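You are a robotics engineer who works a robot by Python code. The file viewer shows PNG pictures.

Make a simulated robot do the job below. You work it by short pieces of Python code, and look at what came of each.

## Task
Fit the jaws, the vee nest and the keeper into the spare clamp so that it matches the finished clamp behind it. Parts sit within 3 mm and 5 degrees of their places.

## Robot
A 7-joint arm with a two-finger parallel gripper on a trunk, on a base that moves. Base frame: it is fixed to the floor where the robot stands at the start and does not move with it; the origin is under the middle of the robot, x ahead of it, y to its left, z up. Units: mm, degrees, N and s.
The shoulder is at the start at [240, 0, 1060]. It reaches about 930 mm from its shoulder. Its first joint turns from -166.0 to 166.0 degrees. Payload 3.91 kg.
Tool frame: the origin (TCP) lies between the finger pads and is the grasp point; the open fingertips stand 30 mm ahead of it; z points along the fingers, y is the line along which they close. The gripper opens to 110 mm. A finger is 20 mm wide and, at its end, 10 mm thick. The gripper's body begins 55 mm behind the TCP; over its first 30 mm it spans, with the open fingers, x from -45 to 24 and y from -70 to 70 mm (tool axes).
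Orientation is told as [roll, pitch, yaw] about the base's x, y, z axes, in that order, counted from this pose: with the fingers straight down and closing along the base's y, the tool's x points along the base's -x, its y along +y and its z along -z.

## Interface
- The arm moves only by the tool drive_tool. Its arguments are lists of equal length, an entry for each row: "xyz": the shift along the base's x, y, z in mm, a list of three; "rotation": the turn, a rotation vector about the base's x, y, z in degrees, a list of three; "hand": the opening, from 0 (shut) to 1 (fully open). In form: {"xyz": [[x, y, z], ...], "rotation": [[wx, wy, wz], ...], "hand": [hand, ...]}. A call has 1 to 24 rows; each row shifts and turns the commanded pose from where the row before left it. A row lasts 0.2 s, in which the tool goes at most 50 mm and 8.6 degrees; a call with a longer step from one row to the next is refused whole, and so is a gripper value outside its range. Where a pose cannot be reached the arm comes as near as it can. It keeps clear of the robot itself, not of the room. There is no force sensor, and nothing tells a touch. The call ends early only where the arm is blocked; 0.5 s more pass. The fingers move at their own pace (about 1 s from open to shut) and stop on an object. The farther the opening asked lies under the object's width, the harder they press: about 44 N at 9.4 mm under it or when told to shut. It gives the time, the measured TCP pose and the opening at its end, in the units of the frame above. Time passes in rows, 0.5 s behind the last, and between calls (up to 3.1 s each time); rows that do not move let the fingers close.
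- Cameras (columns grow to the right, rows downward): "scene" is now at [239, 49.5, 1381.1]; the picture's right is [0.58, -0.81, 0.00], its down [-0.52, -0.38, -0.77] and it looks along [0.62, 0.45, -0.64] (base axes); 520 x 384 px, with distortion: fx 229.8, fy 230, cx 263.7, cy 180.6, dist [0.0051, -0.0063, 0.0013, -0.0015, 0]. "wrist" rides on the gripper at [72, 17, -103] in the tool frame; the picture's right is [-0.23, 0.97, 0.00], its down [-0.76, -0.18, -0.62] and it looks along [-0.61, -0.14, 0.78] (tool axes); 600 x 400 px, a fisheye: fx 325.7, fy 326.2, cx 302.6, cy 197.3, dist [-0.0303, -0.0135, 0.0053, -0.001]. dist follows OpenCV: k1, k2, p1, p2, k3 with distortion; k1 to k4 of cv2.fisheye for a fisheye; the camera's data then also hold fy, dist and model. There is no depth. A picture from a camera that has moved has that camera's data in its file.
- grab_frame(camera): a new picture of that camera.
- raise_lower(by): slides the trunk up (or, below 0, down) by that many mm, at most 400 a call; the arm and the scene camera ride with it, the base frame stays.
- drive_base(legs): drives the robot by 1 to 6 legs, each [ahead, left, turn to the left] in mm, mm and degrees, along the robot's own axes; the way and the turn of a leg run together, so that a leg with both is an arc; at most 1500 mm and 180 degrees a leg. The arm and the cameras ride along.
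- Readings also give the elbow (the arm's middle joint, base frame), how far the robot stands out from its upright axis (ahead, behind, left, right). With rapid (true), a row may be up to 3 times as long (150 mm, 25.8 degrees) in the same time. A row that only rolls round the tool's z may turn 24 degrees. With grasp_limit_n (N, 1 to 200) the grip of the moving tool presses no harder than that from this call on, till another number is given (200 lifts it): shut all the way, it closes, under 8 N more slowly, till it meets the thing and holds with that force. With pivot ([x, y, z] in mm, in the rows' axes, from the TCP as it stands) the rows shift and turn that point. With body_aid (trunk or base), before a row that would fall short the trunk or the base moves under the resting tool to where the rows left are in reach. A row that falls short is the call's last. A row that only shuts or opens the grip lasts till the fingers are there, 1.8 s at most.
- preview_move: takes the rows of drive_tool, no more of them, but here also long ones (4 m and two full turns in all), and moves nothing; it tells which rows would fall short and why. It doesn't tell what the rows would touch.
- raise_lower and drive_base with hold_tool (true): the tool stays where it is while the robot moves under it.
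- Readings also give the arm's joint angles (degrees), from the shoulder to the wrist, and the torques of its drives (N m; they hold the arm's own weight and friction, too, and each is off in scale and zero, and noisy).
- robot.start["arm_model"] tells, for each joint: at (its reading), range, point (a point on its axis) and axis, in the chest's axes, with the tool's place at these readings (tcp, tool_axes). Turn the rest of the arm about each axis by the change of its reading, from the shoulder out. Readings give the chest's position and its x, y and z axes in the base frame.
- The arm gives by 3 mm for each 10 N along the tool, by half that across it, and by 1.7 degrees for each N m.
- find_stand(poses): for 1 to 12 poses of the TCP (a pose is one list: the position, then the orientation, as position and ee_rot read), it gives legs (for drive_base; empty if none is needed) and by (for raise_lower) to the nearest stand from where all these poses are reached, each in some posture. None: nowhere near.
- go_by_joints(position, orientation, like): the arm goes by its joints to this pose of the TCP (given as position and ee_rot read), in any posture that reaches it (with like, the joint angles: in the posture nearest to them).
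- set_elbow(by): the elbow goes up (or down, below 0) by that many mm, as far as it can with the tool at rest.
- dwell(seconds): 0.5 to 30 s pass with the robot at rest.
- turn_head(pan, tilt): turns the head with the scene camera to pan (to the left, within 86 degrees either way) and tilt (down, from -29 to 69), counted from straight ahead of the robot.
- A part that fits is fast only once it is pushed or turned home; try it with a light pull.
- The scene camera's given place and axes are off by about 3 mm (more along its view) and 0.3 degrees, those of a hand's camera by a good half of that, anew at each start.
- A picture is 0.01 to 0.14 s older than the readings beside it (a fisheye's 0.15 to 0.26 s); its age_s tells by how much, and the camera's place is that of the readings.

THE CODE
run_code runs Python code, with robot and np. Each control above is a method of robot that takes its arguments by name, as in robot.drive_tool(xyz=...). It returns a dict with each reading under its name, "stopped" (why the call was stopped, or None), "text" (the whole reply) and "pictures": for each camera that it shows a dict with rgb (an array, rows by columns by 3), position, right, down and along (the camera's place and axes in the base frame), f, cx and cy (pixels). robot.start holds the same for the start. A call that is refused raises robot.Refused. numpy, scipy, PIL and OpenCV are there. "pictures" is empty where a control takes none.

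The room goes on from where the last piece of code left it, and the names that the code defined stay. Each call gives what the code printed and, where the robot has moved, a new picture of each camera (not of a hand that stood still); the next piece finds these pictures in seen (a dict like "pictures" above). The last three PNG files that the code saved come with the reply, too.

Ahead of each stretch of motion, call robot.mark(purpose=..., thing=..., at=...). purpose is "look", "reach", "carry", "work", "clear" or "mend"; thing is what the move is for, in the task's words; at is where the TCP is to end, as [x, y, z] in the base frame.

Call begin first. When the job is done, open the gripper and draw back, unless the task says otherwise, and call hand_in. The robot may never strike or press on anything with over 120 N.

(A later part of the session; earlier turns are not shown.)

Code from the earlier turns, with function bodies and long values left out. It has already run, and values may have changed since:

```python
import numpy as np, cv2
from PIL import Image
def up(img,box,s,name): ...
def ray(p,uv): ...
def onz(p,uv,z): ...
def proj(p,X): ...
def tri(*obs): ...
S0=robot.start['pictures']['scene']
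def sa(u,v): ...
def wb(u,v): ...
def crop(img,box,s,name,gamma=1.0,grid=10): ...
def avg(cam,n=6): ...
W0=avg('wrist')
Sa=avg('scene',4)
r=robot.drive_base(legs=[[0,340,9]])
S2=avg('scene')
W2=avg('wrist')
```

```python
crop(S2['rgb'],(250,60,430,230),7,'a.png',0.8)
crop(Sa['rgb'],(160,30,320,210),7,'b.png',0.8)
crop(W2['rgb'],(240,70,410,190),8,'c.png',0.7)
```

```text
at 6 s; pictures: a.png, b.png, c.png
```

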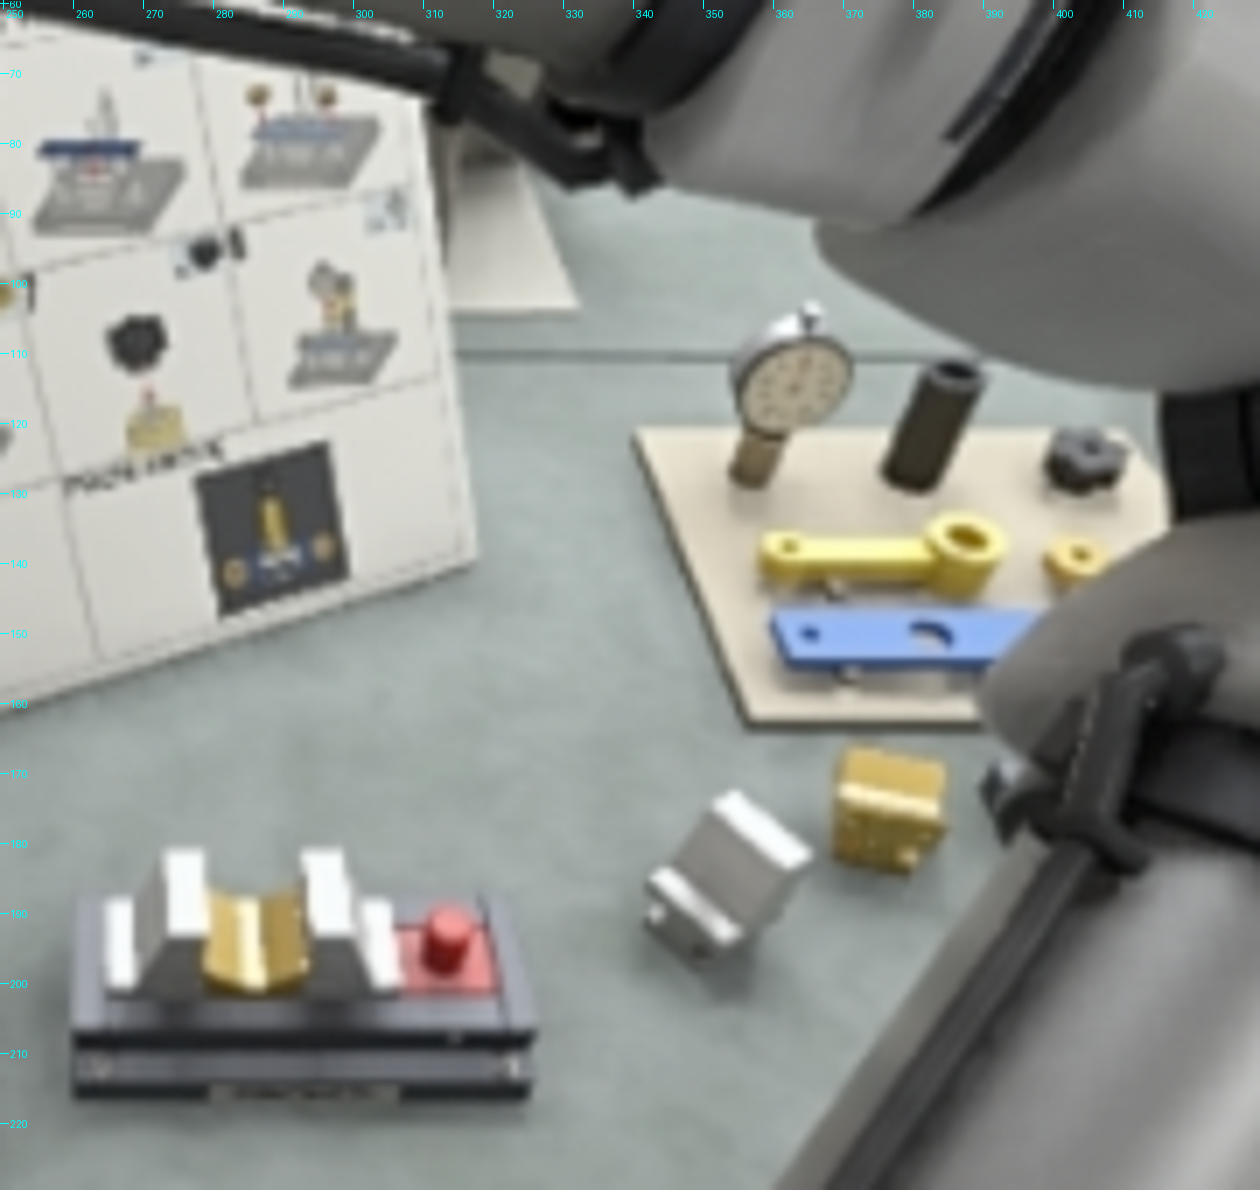

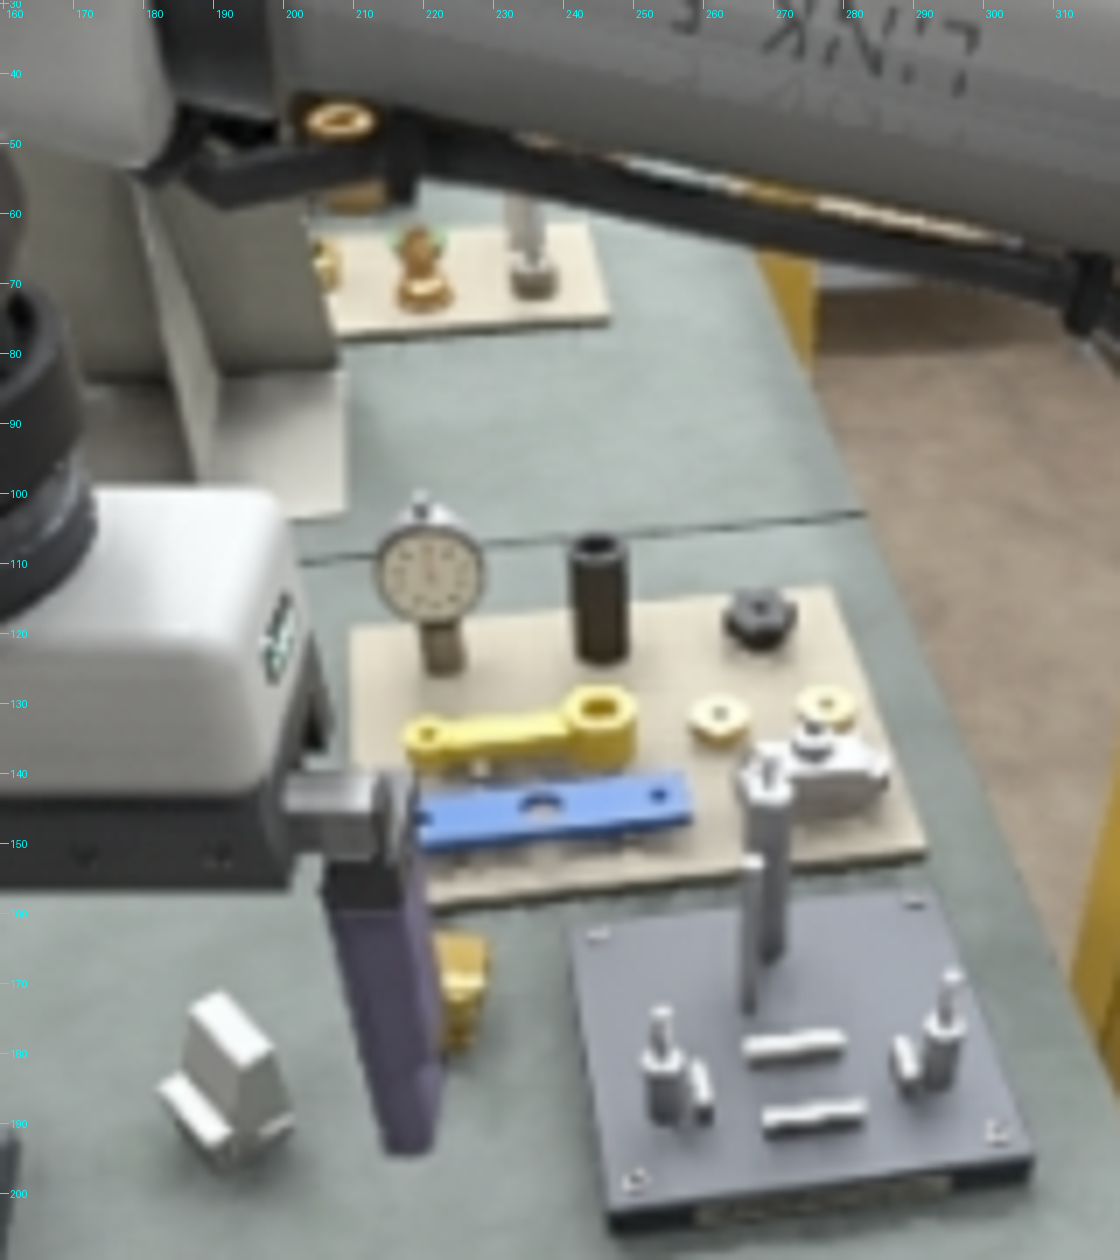

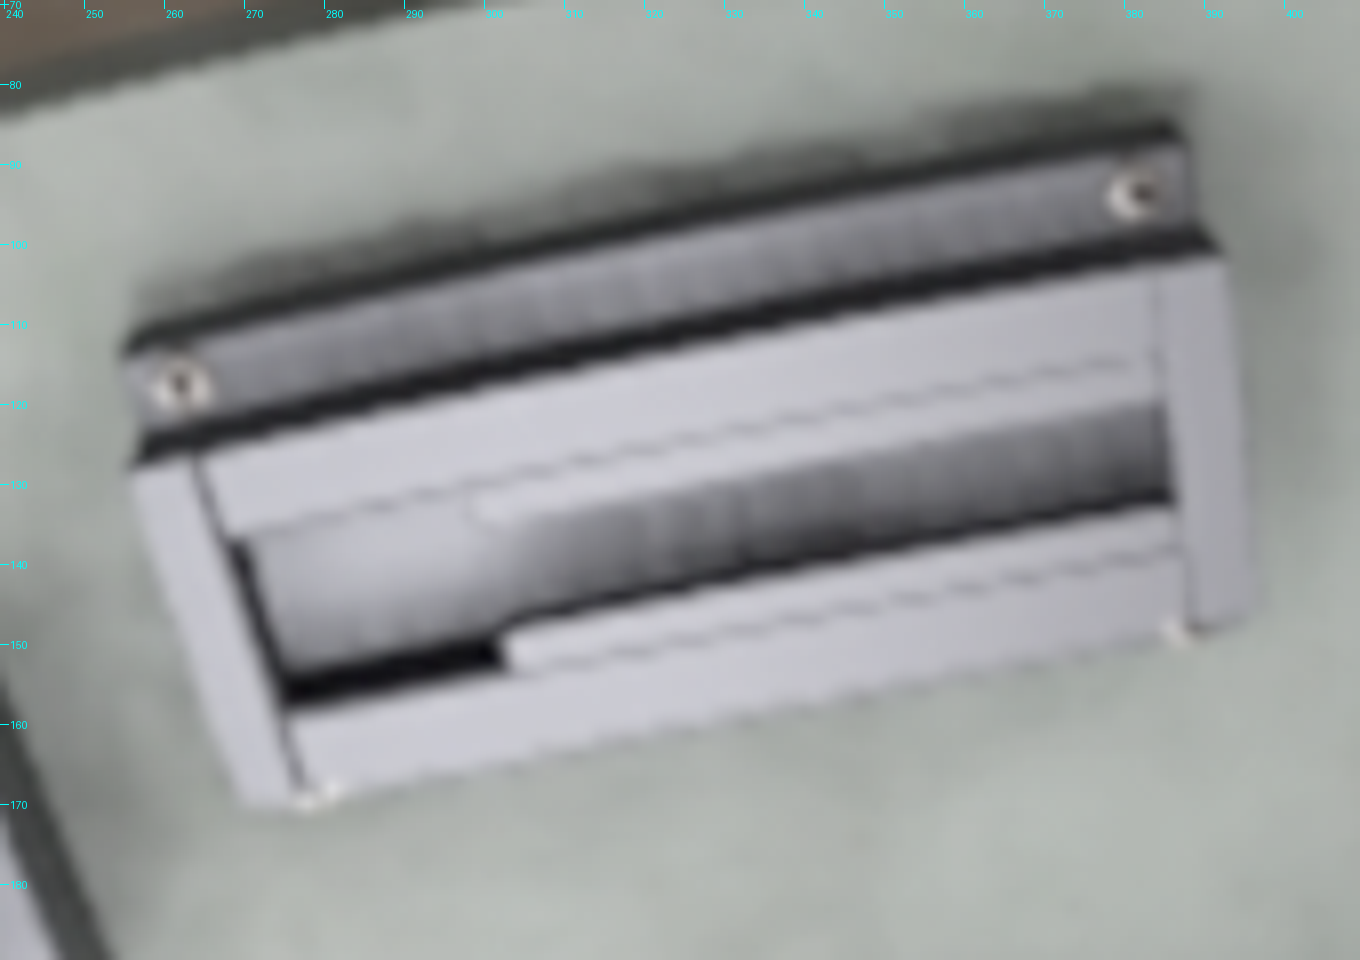

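```python
print('table corner L',tri((S2,(80.5,246.3)),(W2,(524.5,44.5)),(S0,(101.5,187.5))))
print('table corner R',tri((S2,(514,246)),(S0,(462,350.5)),(Sa,(333,223.5)),(W0,(125.5,164))))
print('spare screw near R',tri((S0,(196.7,211.2)),(W0,(553.8,48.8)),(W2,(262.2,117.5))))
print('card L bottom',tri((S0,(200,169.5)),(S2,(201,175.5)),(W2,(377.5,200.5)),(Sa,(36.5,193))))
print('card R bottom',onz(S2,(317.5,140),840))
print('card L top',tri((S0,(197.5,84)),(S2,(166.5,67))))
print('keeper',tri((S0,(161.5,155)),(S2,(136,173))))
def ortho(p,z,xr,yr,s,ang=0,org=(0,0)):
    # image: up = +x', right = -y'
    xs=np.arange(xr[1],xr[0],-1/s); ys=np.arange(yr[1],yr[0],-1/s)
    Xg,Yg=np.meshgrid(xs,ys,indexing='ij'); a=np.radians(ang)
    P=np.stack([org[0]+Xg*np.cos(a)-Yg*np.sin(a),org[1]+Xg*np.sin(a)+Yg*np.cos(a),np.full_like(Xg,z)],-1)
    uv=proj(p,P.reshape(-1,3)).reshape(*Xg.shape,2).astype(np.float32)
    return cv2.remap(p['rgb'],uv[...,0],uv[...,1],cv2.INTER_CUBIC)
def orthoimg(p,z,xr,yr,s,name=None,ang=0,org=(0,0),grid=50,gamma=1):
    from PIL import ImageDraw
    a=ortho(p,z,xr,yr,s,ang,org); a=(255*(a/255.)**gamma).astype(np.uint8)
    im=Image.fromarray(a); d=ImageDraw.Draw(im)
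    for x in np.arange(np.ceil(xr[0]/grid)*grid,xr[1],grid):
        Y=(xr[1]-x)*s; d.line([(0,Y),(10,Y)],fill=(0,255,255)); d.text((12,Y-5),'%g'%x,fill=(0,255,255))
        for y in np.arange(np.ceil(yr[0]/grid)*grid,yr[1],grid):
            X=(yr[1]-y)*s; d.line([(X-2,Y),(X+2,Y)],fill=(0,255,255)); d.line([(X,Y-2),(X,Y+2)],fill=(0,255,255))
    for y in np.arange(np.ceil(yr[0]/grid)*grid,yr[1],grid):
        X=(yr[1]-y)*s; d.line([(X,0),(X,10)],fill=(0,255,255)); d.text((X+2,10),'%g'%y,fill=(0,255,255))
    if name: im.save(name)
    return im
orthoimg(S0,840,(450,1400),(-350,950),0.9,'a.png',9.3,grid=100)
orthoimg(S2,840,(450,1400),(-350,950),0.9,'b.png',9.3,grid=100)
orthoimg(Sa,840,(450,1400),(-350,950),0.9,'c.png',9.3,grid=100)
```

```text
table corner L (array([395.1, 837.1, 860.1]), [4.9, 5.7, 2.6])
table corner R (array([ 564.1, -182.5,  852.8]), [0.7, 3.1, 2.5, 1.2])
spare screw near R (array([502.4, 477.3, 869.3]), [5.6, 5.1, 1.3])
card L bottom (array([649.1, 631. , 870. ]), [1.1, 4.1, 4.1, 2.8])
card R bottom [917.86131246 288.78074658 840.        ]
card L top (array([ 775.8,  716.3, 1126. ]), [1.8, 1.8])
keeper (array([628.8, 831.6, 867.9]), [2.5, 2.5])
at 6 s; pictures: a.png, b.png, c.png
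```

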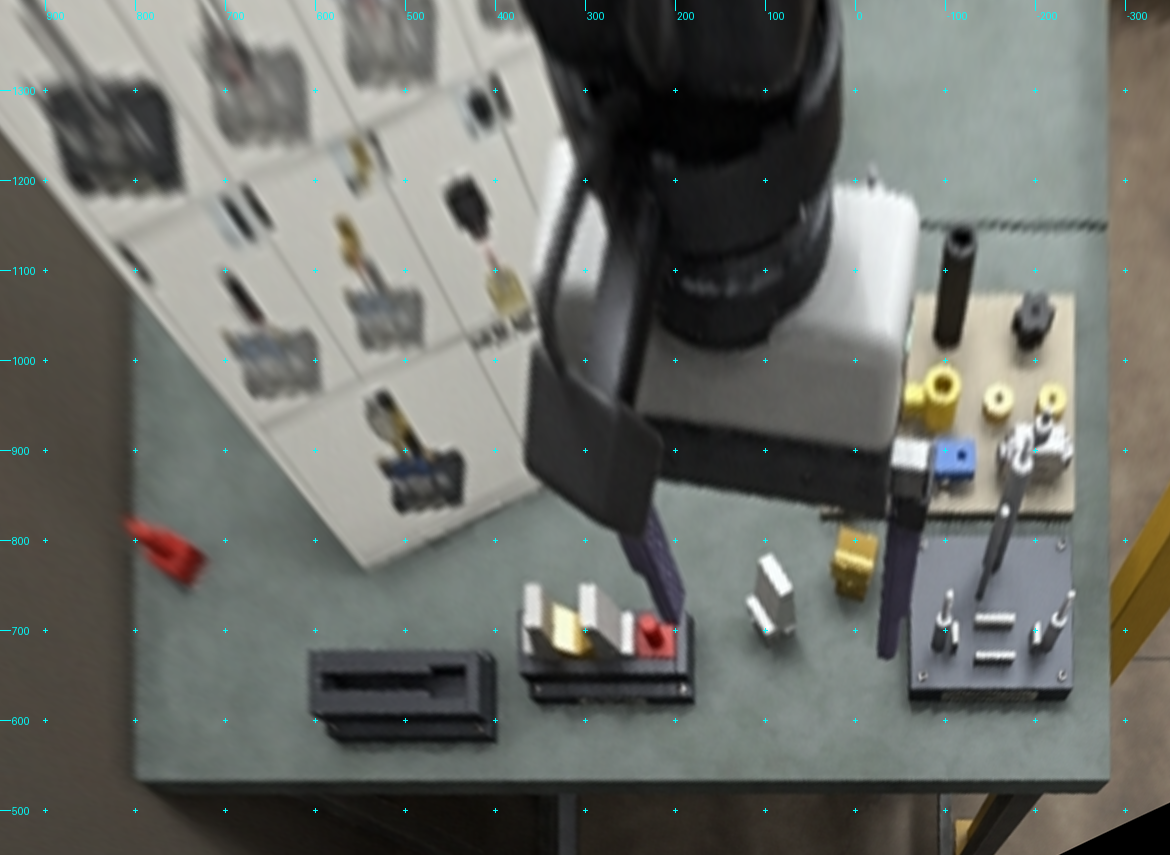

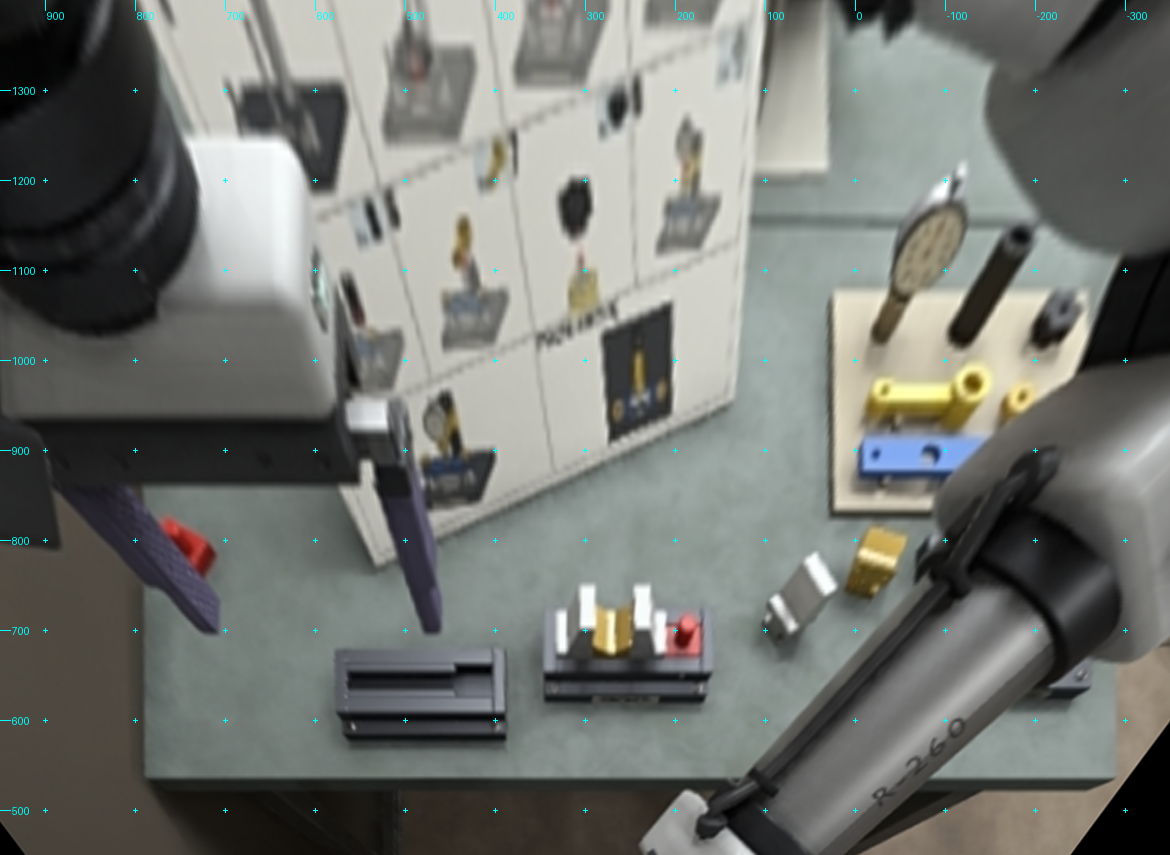

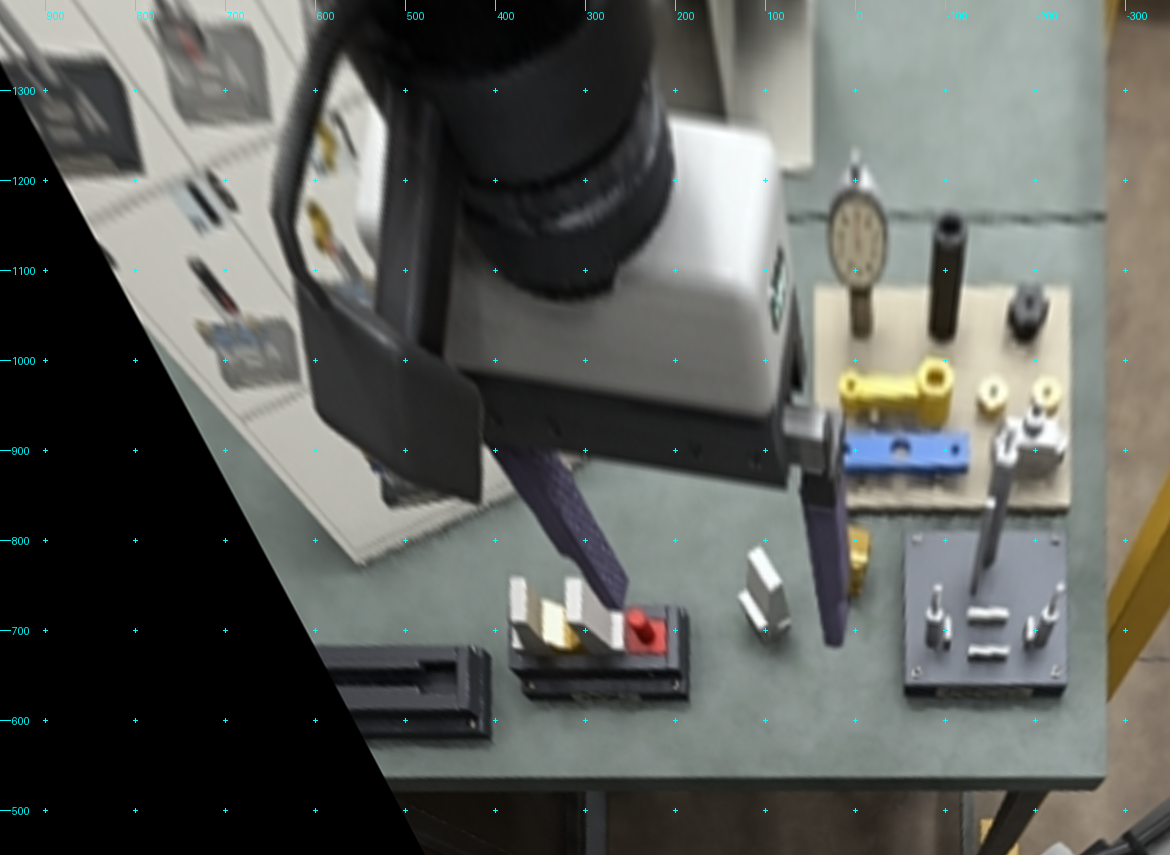

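```python
from scipy.spatial.transform import Rotation as Rot
TA=9.3
def Rz(a): return Rot.from_euler('z',a,degrees=True).as_matrix()
def T2B(p): return np.array(p,float)@Rz(TA).T
def B2T(p): return np.array(p,float)@Rz(TA)
R0=np.diag([-1.,1,-1])
def rpy2R(e): return Rot.from_euler('xyz',e,degrees=True)
state={'p':np.array(r['position'],float),'R':rpy2R(r['ee_rot']),'hand':1.0,'last':r}
def rows_for(wps,v=45,w=7.5,p0=None,R_0=None,h0=None,ease=True):
    # wps: list of (pos, rpy, hand); smooth path through the waypoints
    p=state['p'] if p0 is None else p0; R=state['R'] if R_0 is None else R_0; h=state['hand'] if h0 is None else h0
    P=[p];Rs=[R];H=[h];L=[0]
    for q,e,hh in wps:
        q=np.array(q,float);Rq=rpy2R(e)
        l=max(np.linalg.norm(q-P[-1])/v,np.degrees((Rq*Rs[-1].inv()).magnitude())/w,1e-3)
        P.append(q);Rs.append(Rq);H.append(H[-1] if hh is None else hh);L.append(L[-1]+l)
    tot=L[-1]
    n=int(np.ceil(tot-1e-6))+(1 if ease and tot>1.5 else 0); n=max(n,1)
    wgt=np.ones(n)
    if ease and n>=3: wgt[0]=wgt[-1]=0.5
    s=np.cumsum(wgt)/wgt.sum()*tot
    xyz=[];rot=[];hand=[];pp=p;RR=R
    for t in s:
        i=min(max(np.searchsorted(L,t-1e-9)-1,0),len(L)-2); f=(t-L[i])/(L[i+1]-L[i])
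        q=P[i]+f*(P[i+1]-P[i]); Rq=Rot.from_rotvec(f*(Rs[i+1]*Rs[i].inv()).as_rotvec())*Rs[i]
        xyz.append((q-pp).tolist()); rot.append(np.degrees((Rq*RR.inv()).as_rotvec()).tolist()); hand.append(float(np.clip(H[i]+f*(H[i+1]-H[i]),0,1)))
        pp=q;RR=Rq
    return dict(xyz=xyz,rotation=rot,hand=hand),pp,RR
def show(r):
    print('t',r['t'],'pos',r['position'],'T',B2T(r['position']).round(1),'rot',r['ee_rot'],'w',r['width'],'stopped',r['stopped'])
    print('  err(T) meas-cmd',B2T(np.array(r['position'])-state['p']).round(2),'joints',r['joint angles'],'elbowT',B2T(r['elbow']).round(0),'tq',r['joint torques'])
def go(wps,v=45,w=7.5,ease=True,**kw):
    rows,pp,RR=rows_for(wps,v,w,ease=ease)
    r=robot.drive_tool(**rows,**kw)
    state.update(p=pp,R=RR,hand=rows['hand'][-1],last=r)
    show(r)
    if r['stopped']: print(r['text'])
    return r
def prev(wps,v=45,w=7.5):
    rows,pp,RR=rows_for(wps,v,w)
    print(len(rows['xyz']),robot.preview_move(**rows)['text'])
def TP(x,y,z,yaw,hand=None,roll=0,pitch=0): return (T2B([x,y,z]),[roll,pitch,yaw+TA],hand)
print(B2T(state['p']))
prev([TP(620,400,1020,-12),TP(660,250,1020,-25),TP(680,90,1000,-40),TP(680,90,920,-40)])
```

```text
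[ 495.71572628  457.90933461 1131.6       ]
14 every row is in reach
at 6 s; pictures: scene, wrist
```

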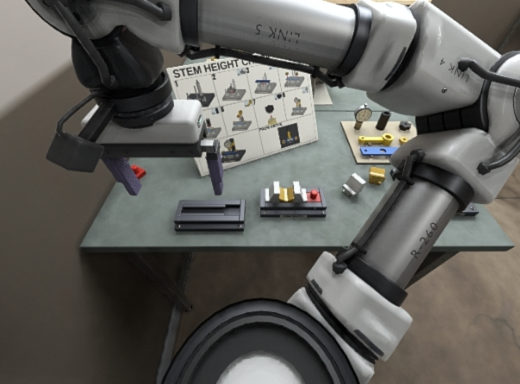

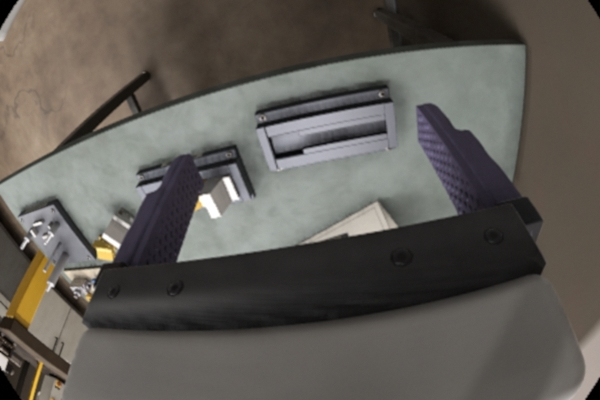

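```python
robot.mark(purpose="reach",thing="first jaw (passing over the spare clamp)",at=T2B([645,420,990]).tolist())
r=go([TP(645,420,990,-10)])
S3=avg('scene');W3=avg('wrist')
crop(S3['rgb'],(0,0,520,384),2,'a.png',0.8,50)
crop(W3['rgb'],(0,0,600,270),3,'b.png',0.8,20)
```

```text
t 8.3 pos [569.6, 520.2, 988.5] T [646.2 421.3 988.5] rot [0.1, 0.0, -0.8] w 110.0 stopped None
  err(T) meas-cmd [ 1.18  1.31 -1.5 ] joints [51.0, 103.7, -75.6, 121.9, -70.7, 94.6, -96.4] elbowT [ 513.   88. 1154.] tq [-0.19, 12.96, 8.07, -2.32, 0.02, -0.25, 0.07]
at 8 s; pictures: scene, wrist, a.png, b.png
```

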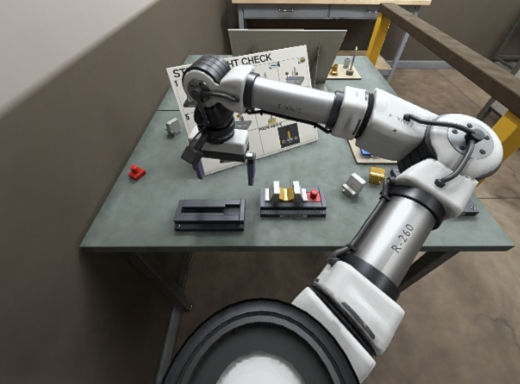

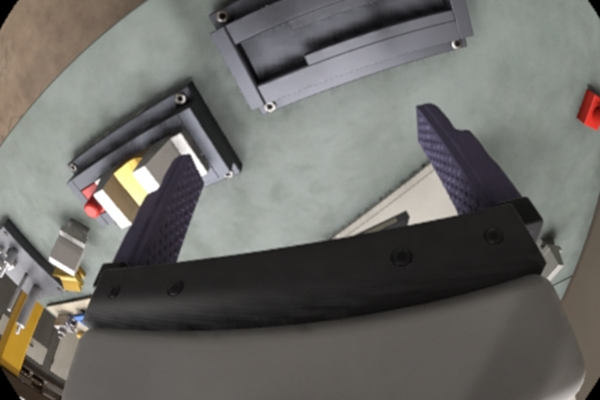

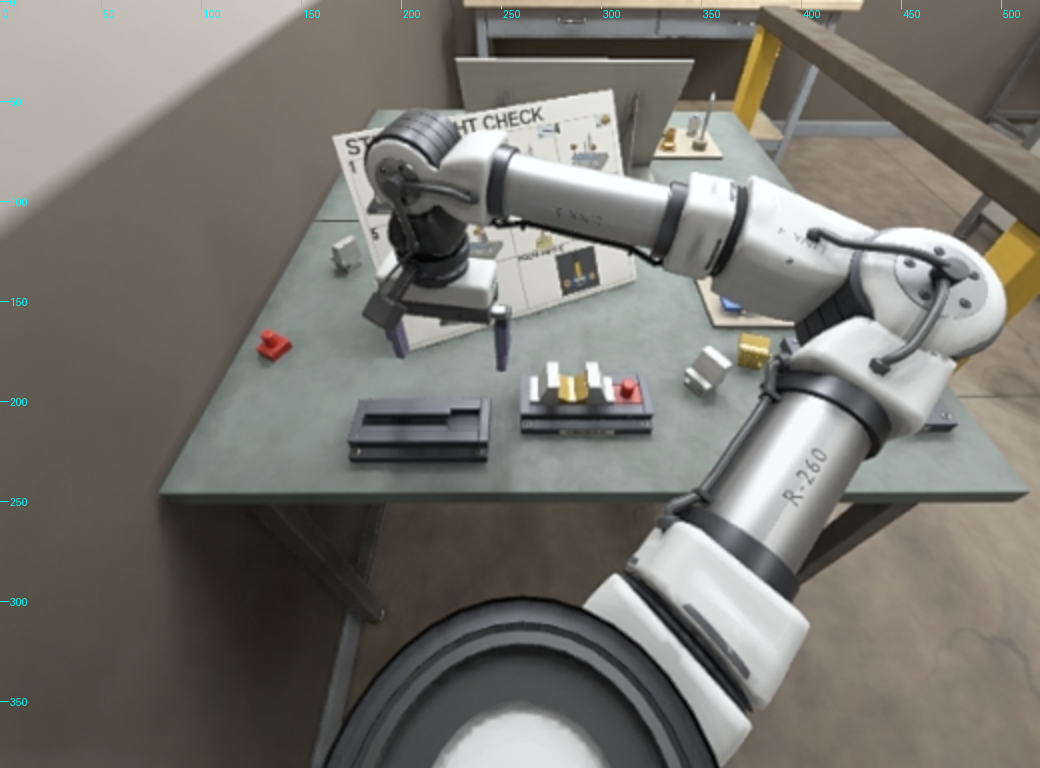

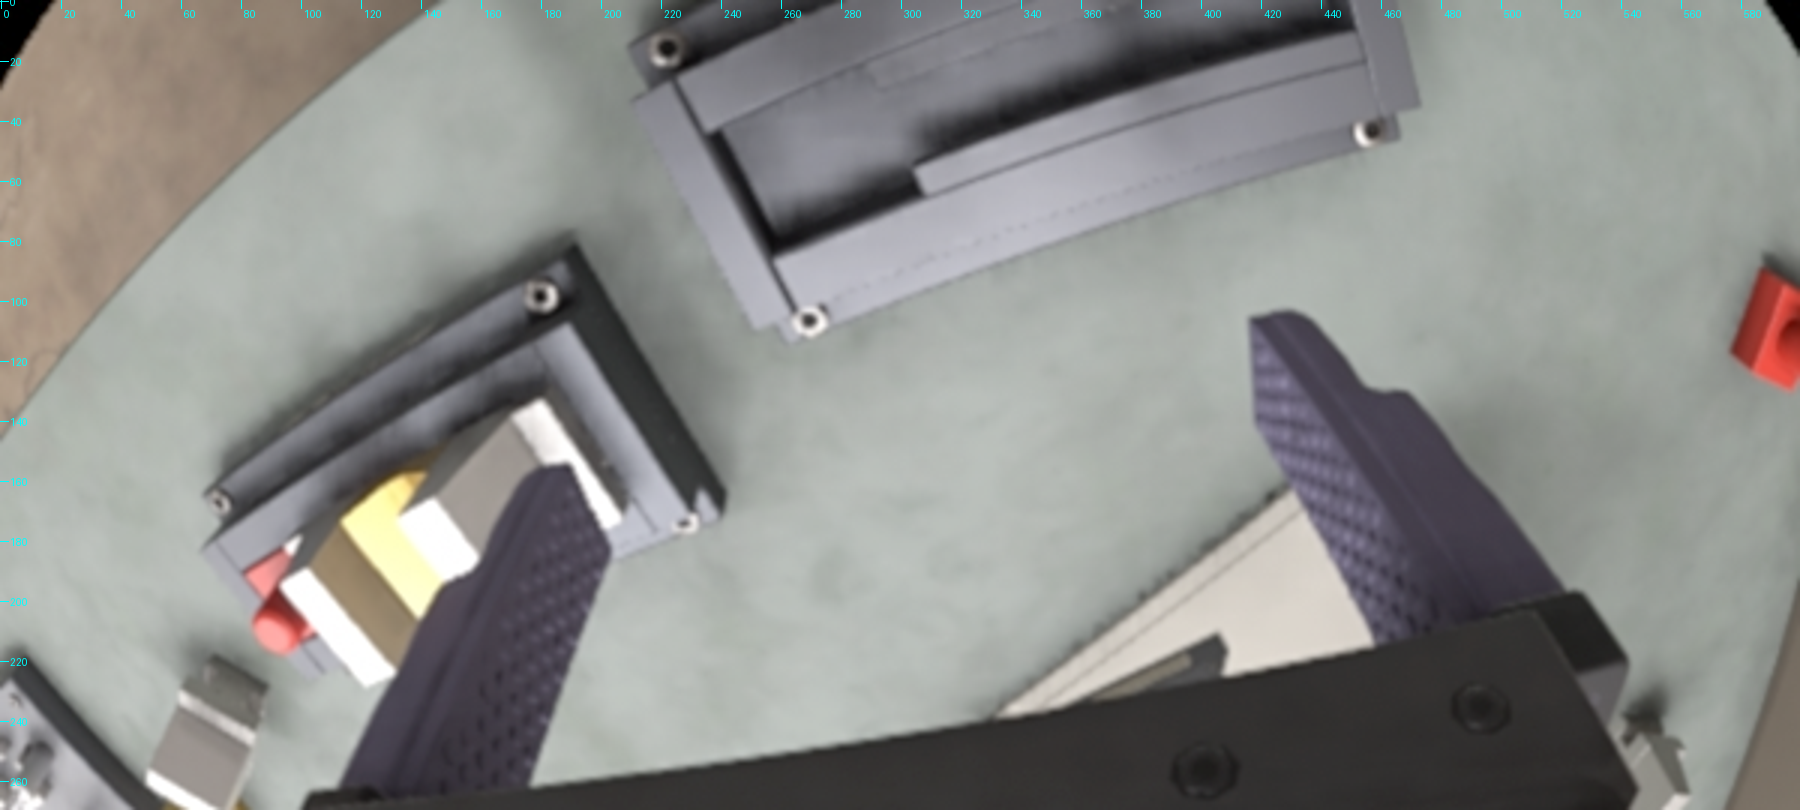

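```python
crop(W3['rgb'],(200,0,340,120),9,'a.png',0.7)
crop(W3['rgb'],(340,0,480,120),9,'b.png',0.7)
crop(S3['rgb'],(110,100,210,200),10,'c.png',0.7)
def triT(*obs):
    X,e=tri(*obs); return B2T(X).round(1),e
print('screw nearR',triT((W2,(262.2,117.5)),(W3,(221.8,15.7))))
print('screw farR',triT((W2,(279,168.5)),(W3,(269.2,106.2))))
print('lip corner far',triT((W2,(302,148.6)),(W3,(303.7,54.7))))
print('win corner far R',triT((W2,(275,158.8)),(W3,(257.3,86))))
print('win corner near R',triT((W2,(267.5,137.3)),(W3,(235.3,43.8))))
print('slot end far',triT((W2,(386.3,132.7)),(W3,(450.7,10))))
print('fin screw nearL',triT((W2,(229,154.5)),(W3,(179.7,98.2))))
print('fin screw nearR',triT((W2,(141,176.5)),(W3,(72.3,166.8))))
print('jaw2',triT((S3,(172,122)),(W3,(556,263))), B2T(onz(S3,(171,136),856)))
```

```text
screw nearR (array([576.6, 389.1, 862.8]), [1.6, 1.6])
screw farR (array([654.8, 389.5, 864.3]), [1.3, 1.3])
lip corner far (array([624.9, 429.6, 876.9]), [2.0, 2.0])
win corner far R (array([634.6, 390.2, 870.9]), [1.5, 1.5])
win corner near R (array([598.9, 391.3, 875.9]), [2.0, 2.0])
slot end far (array([625.1, 537.5, 877.8]), [1.6, 1.6])
fin screw nearL (array([617.9, 328.2, 861.8]), [1.0, 1.0])
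fin screw nearR (array([615.7, 178.5, 864.6]), [0.5, 0.5])
jaw2 (array([1042.2,  695.2,  853.6]), [4.1, 4.1]) [954.63741268 671.66560536 856.        ]
at 8 s; pictures: a.png, b.png, c.png
```

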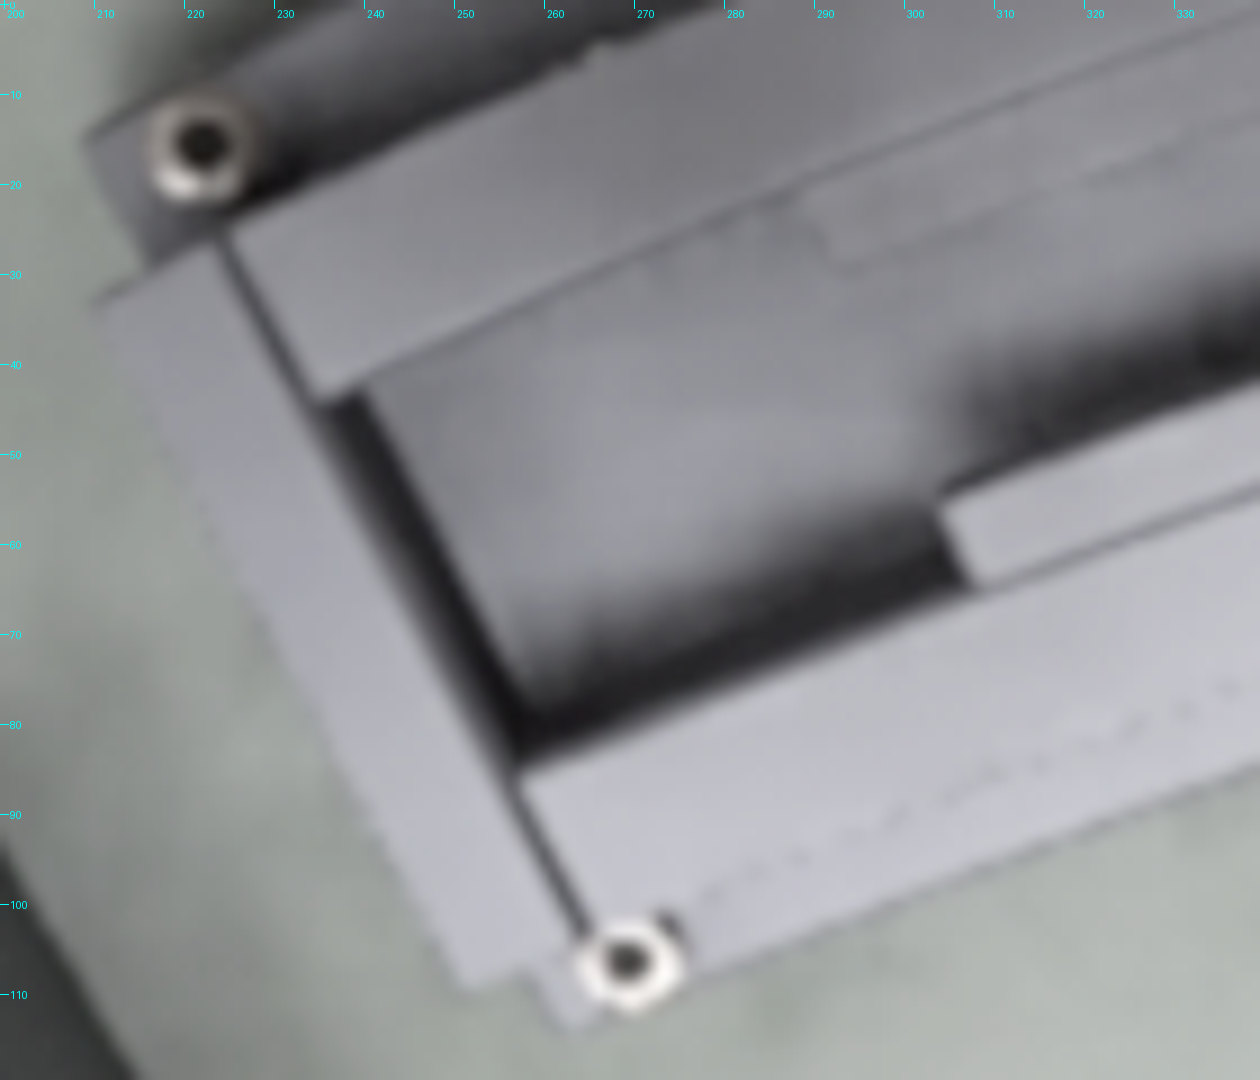

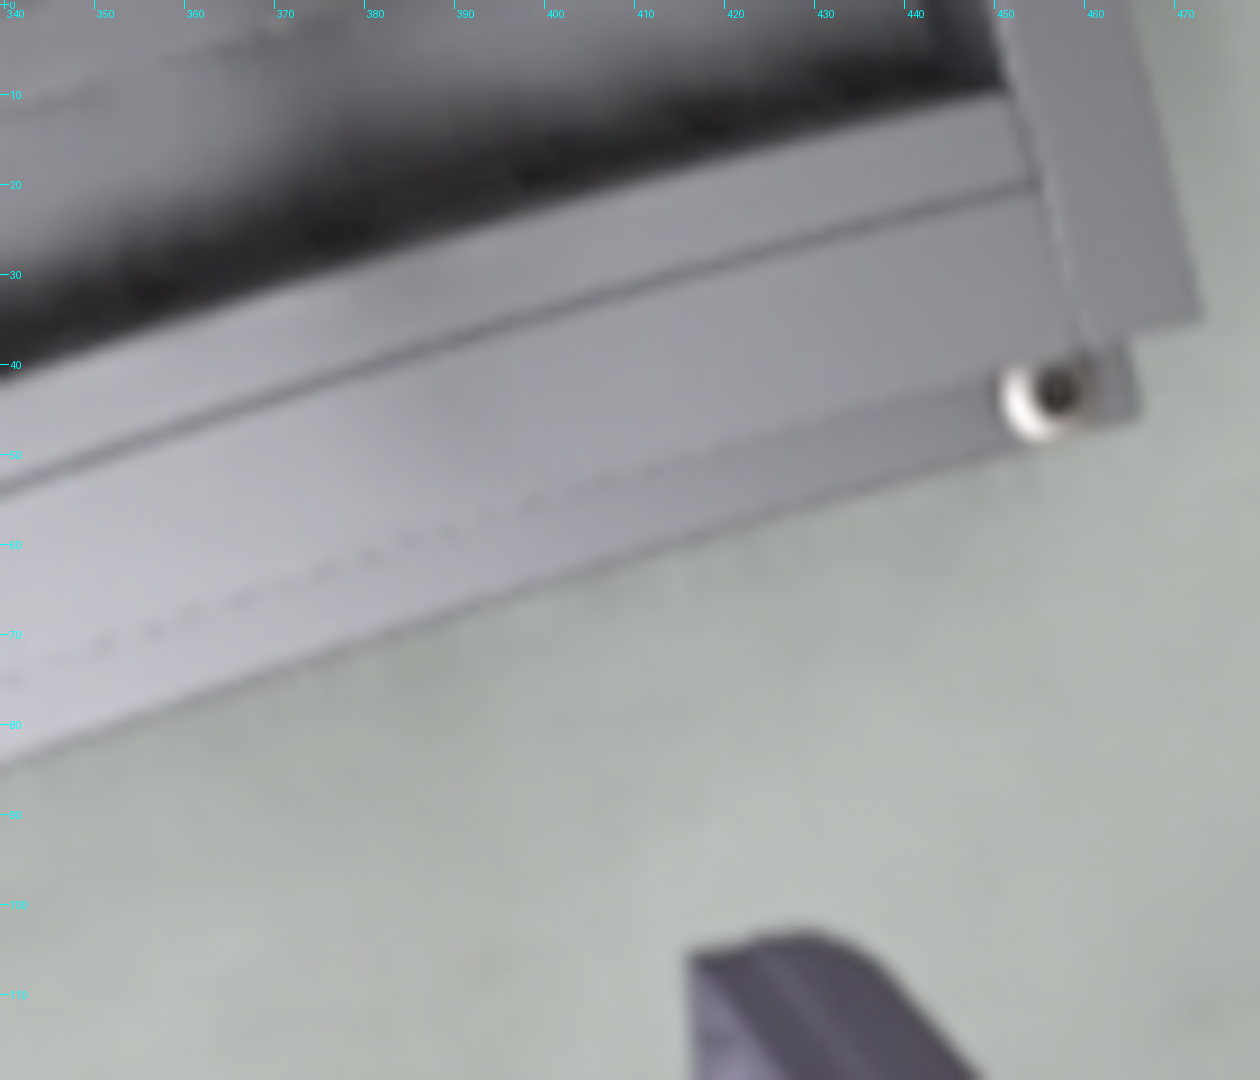

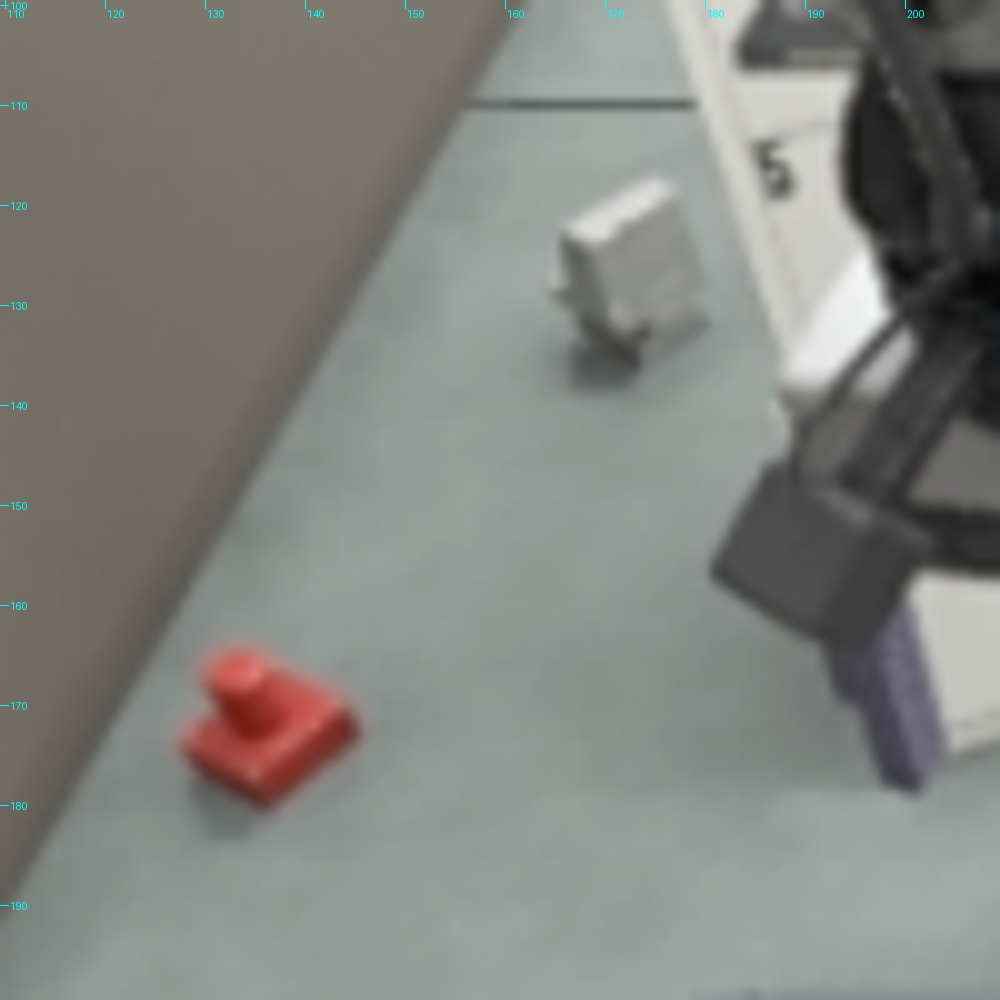

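```python
robot.mark(purpose="reach",thing="first jaw (passing over the finished clamp)",at=T2B([650,235,990]).tolist())
r=go([TP(650,235,990,-22)])
S4=avg('scene');W4=avg('wrist')
crop(W4['rgb'],(0,0,600,270),3,'b.png',0.8,20)
crop(W4['rgb'],(190,0,450,170),6,'a.png',0.9,10)
```

```text
t 9.9 pos [604.5, 338.0, 988.3] T [651.2 235.9 988.3] rot [0.3, 0.0, -12.5] w 110.0 stopped None
  err(T) meas-cmd [ 1.18  0.87 -1.7 ] joints [76.5, 99.6, -73.3, 120.3, -73.0, 98.9, -111.6] elbowT [3.820e+02 1.000e+00 1.126e+03] tq [-0.3, 13.44, 8.16, -1.84, -0.16, -0.16, 0.09]
at 10 s; pictures: scene, wrist, b.png, a.png
```

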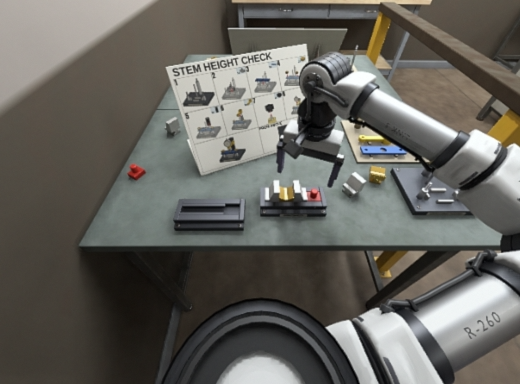

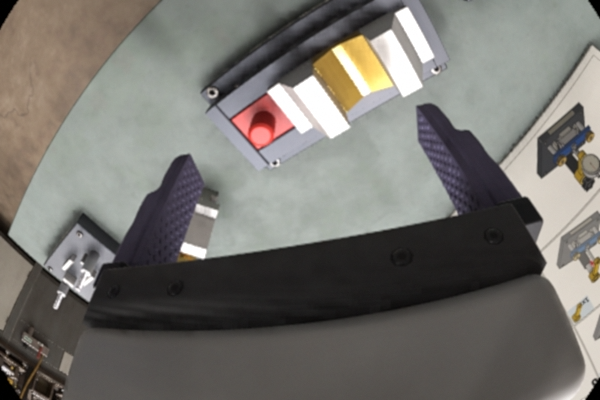

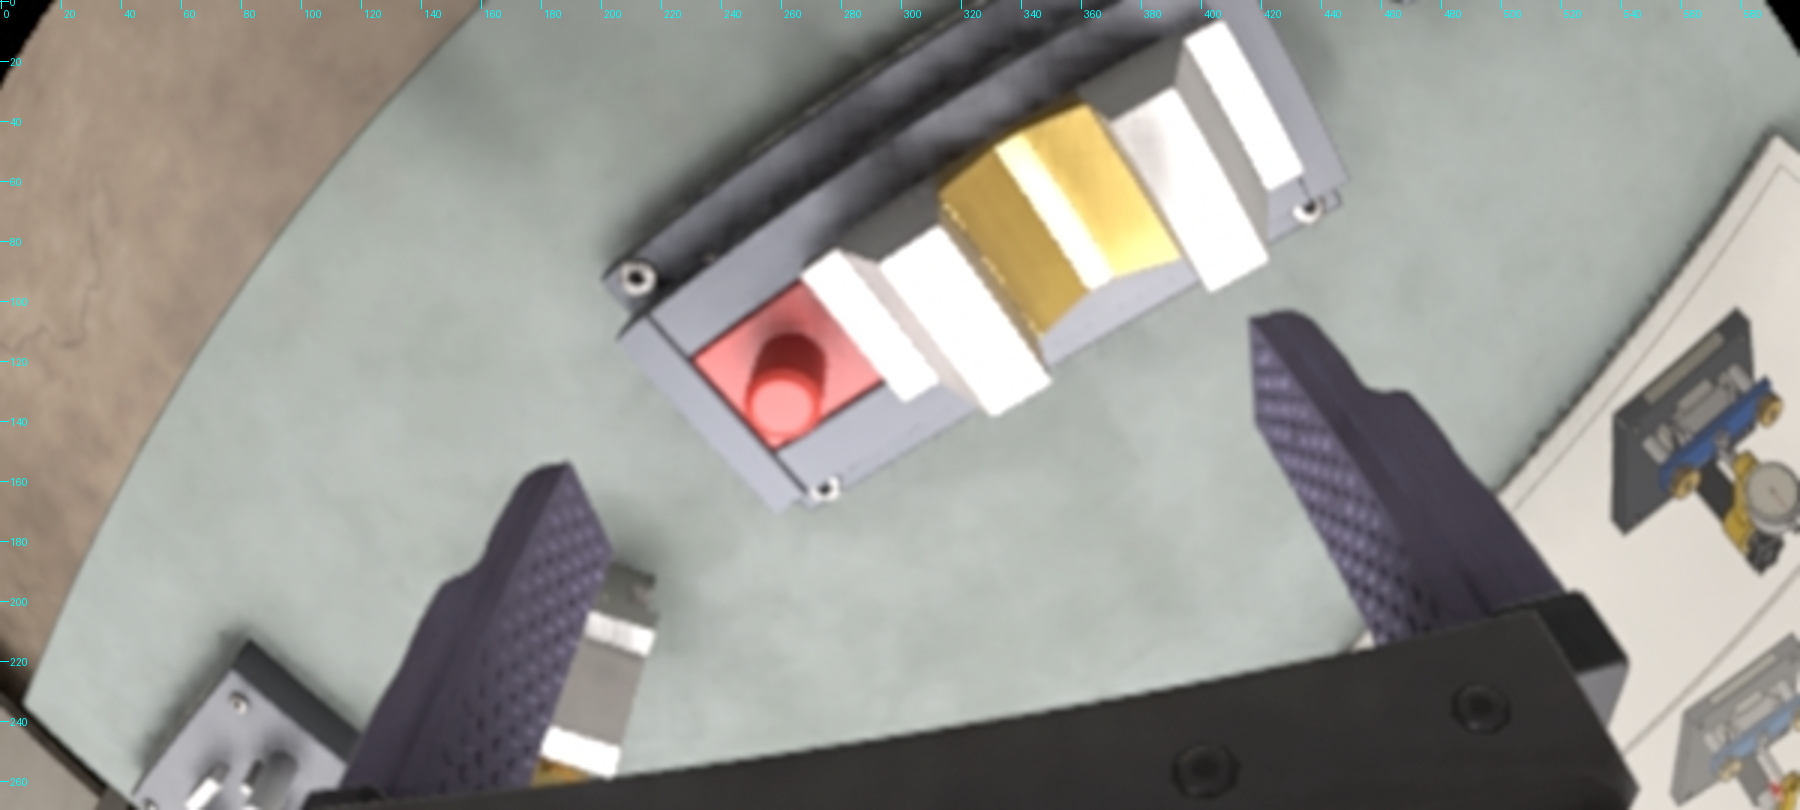

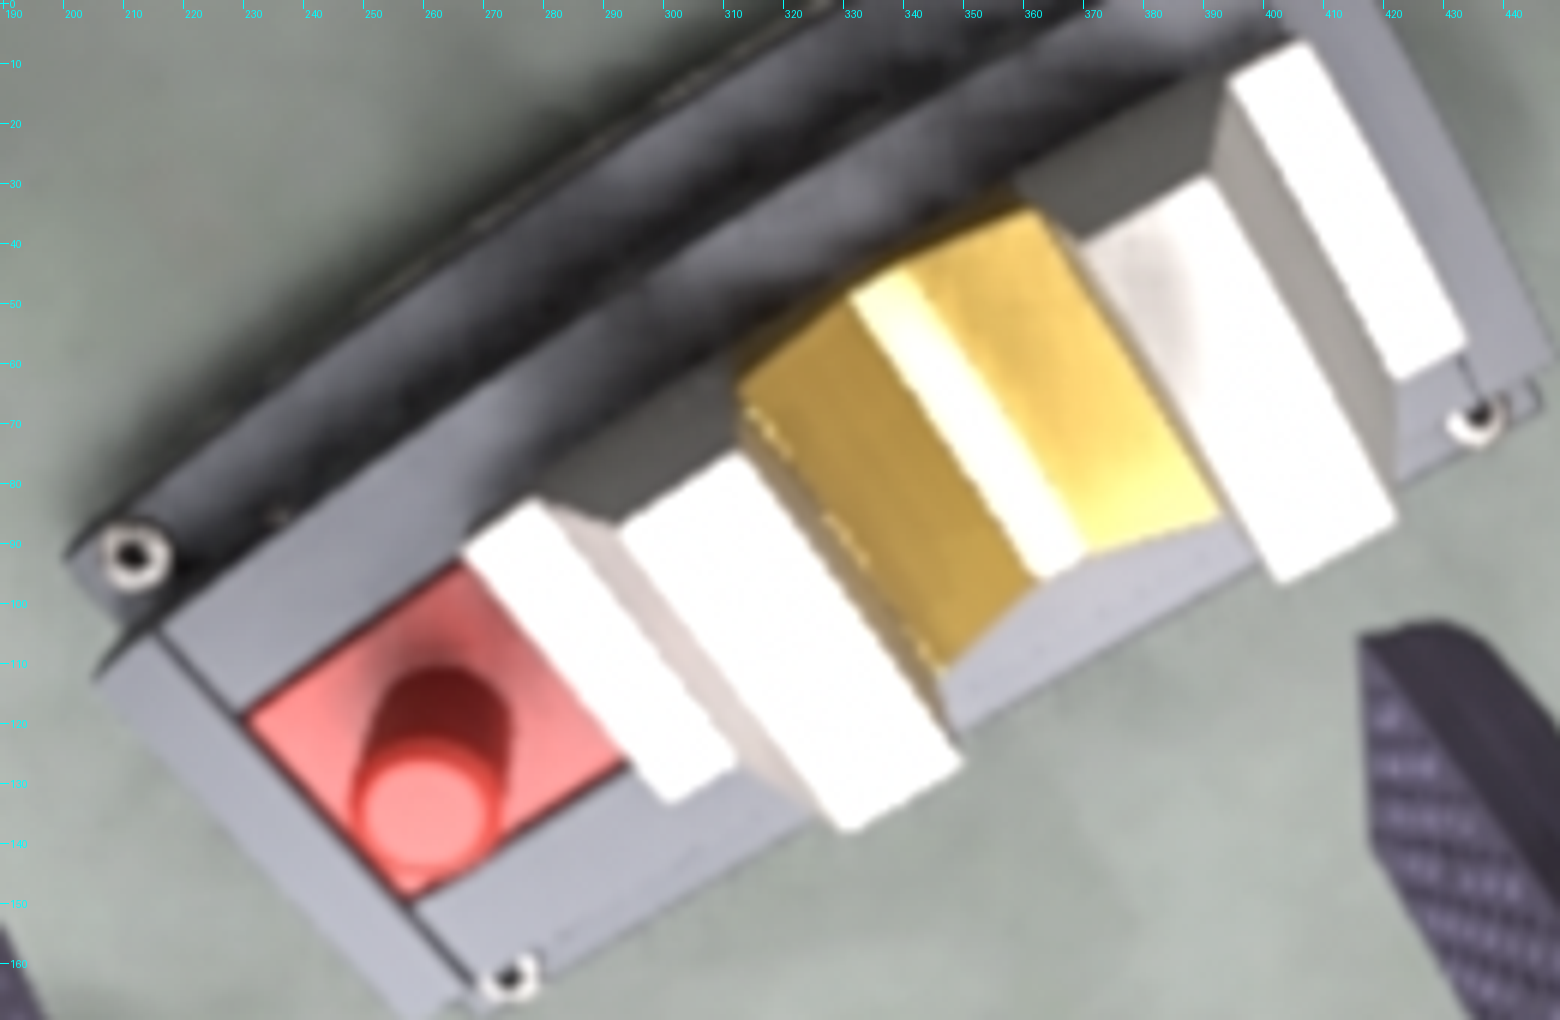

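```python
crop(W3['rgb'],(40,70,250,275),6,'a.png',0.9)
crop(W2['rgb'],(60,130,270,270),6,'b.png',0.9)
crop(S4['rgb'],(250,150,400,230),9,'c.png',0.9)
print('fin screw nearR',triT((W4,(211.5,92)),(W3,(72.3,166.8))),triT((W4,(211.5,92)),(W2,(141,176.5))))
print('fin screw farL',triT((W4,(436,68.7)),(W3,(227.7,173.7))))
```

```text
fin screw nearR (array([616. , 176.6, 862.4]), [0.3, 0.3]) (array([616.2, 177.6, 864.4]), [0.2, 0.2])
fin screw farL (array([696. , 329.1, 862.2]), [0.4, 0.4])
at 10 s; pictures: a.png, b.png, c.png
```

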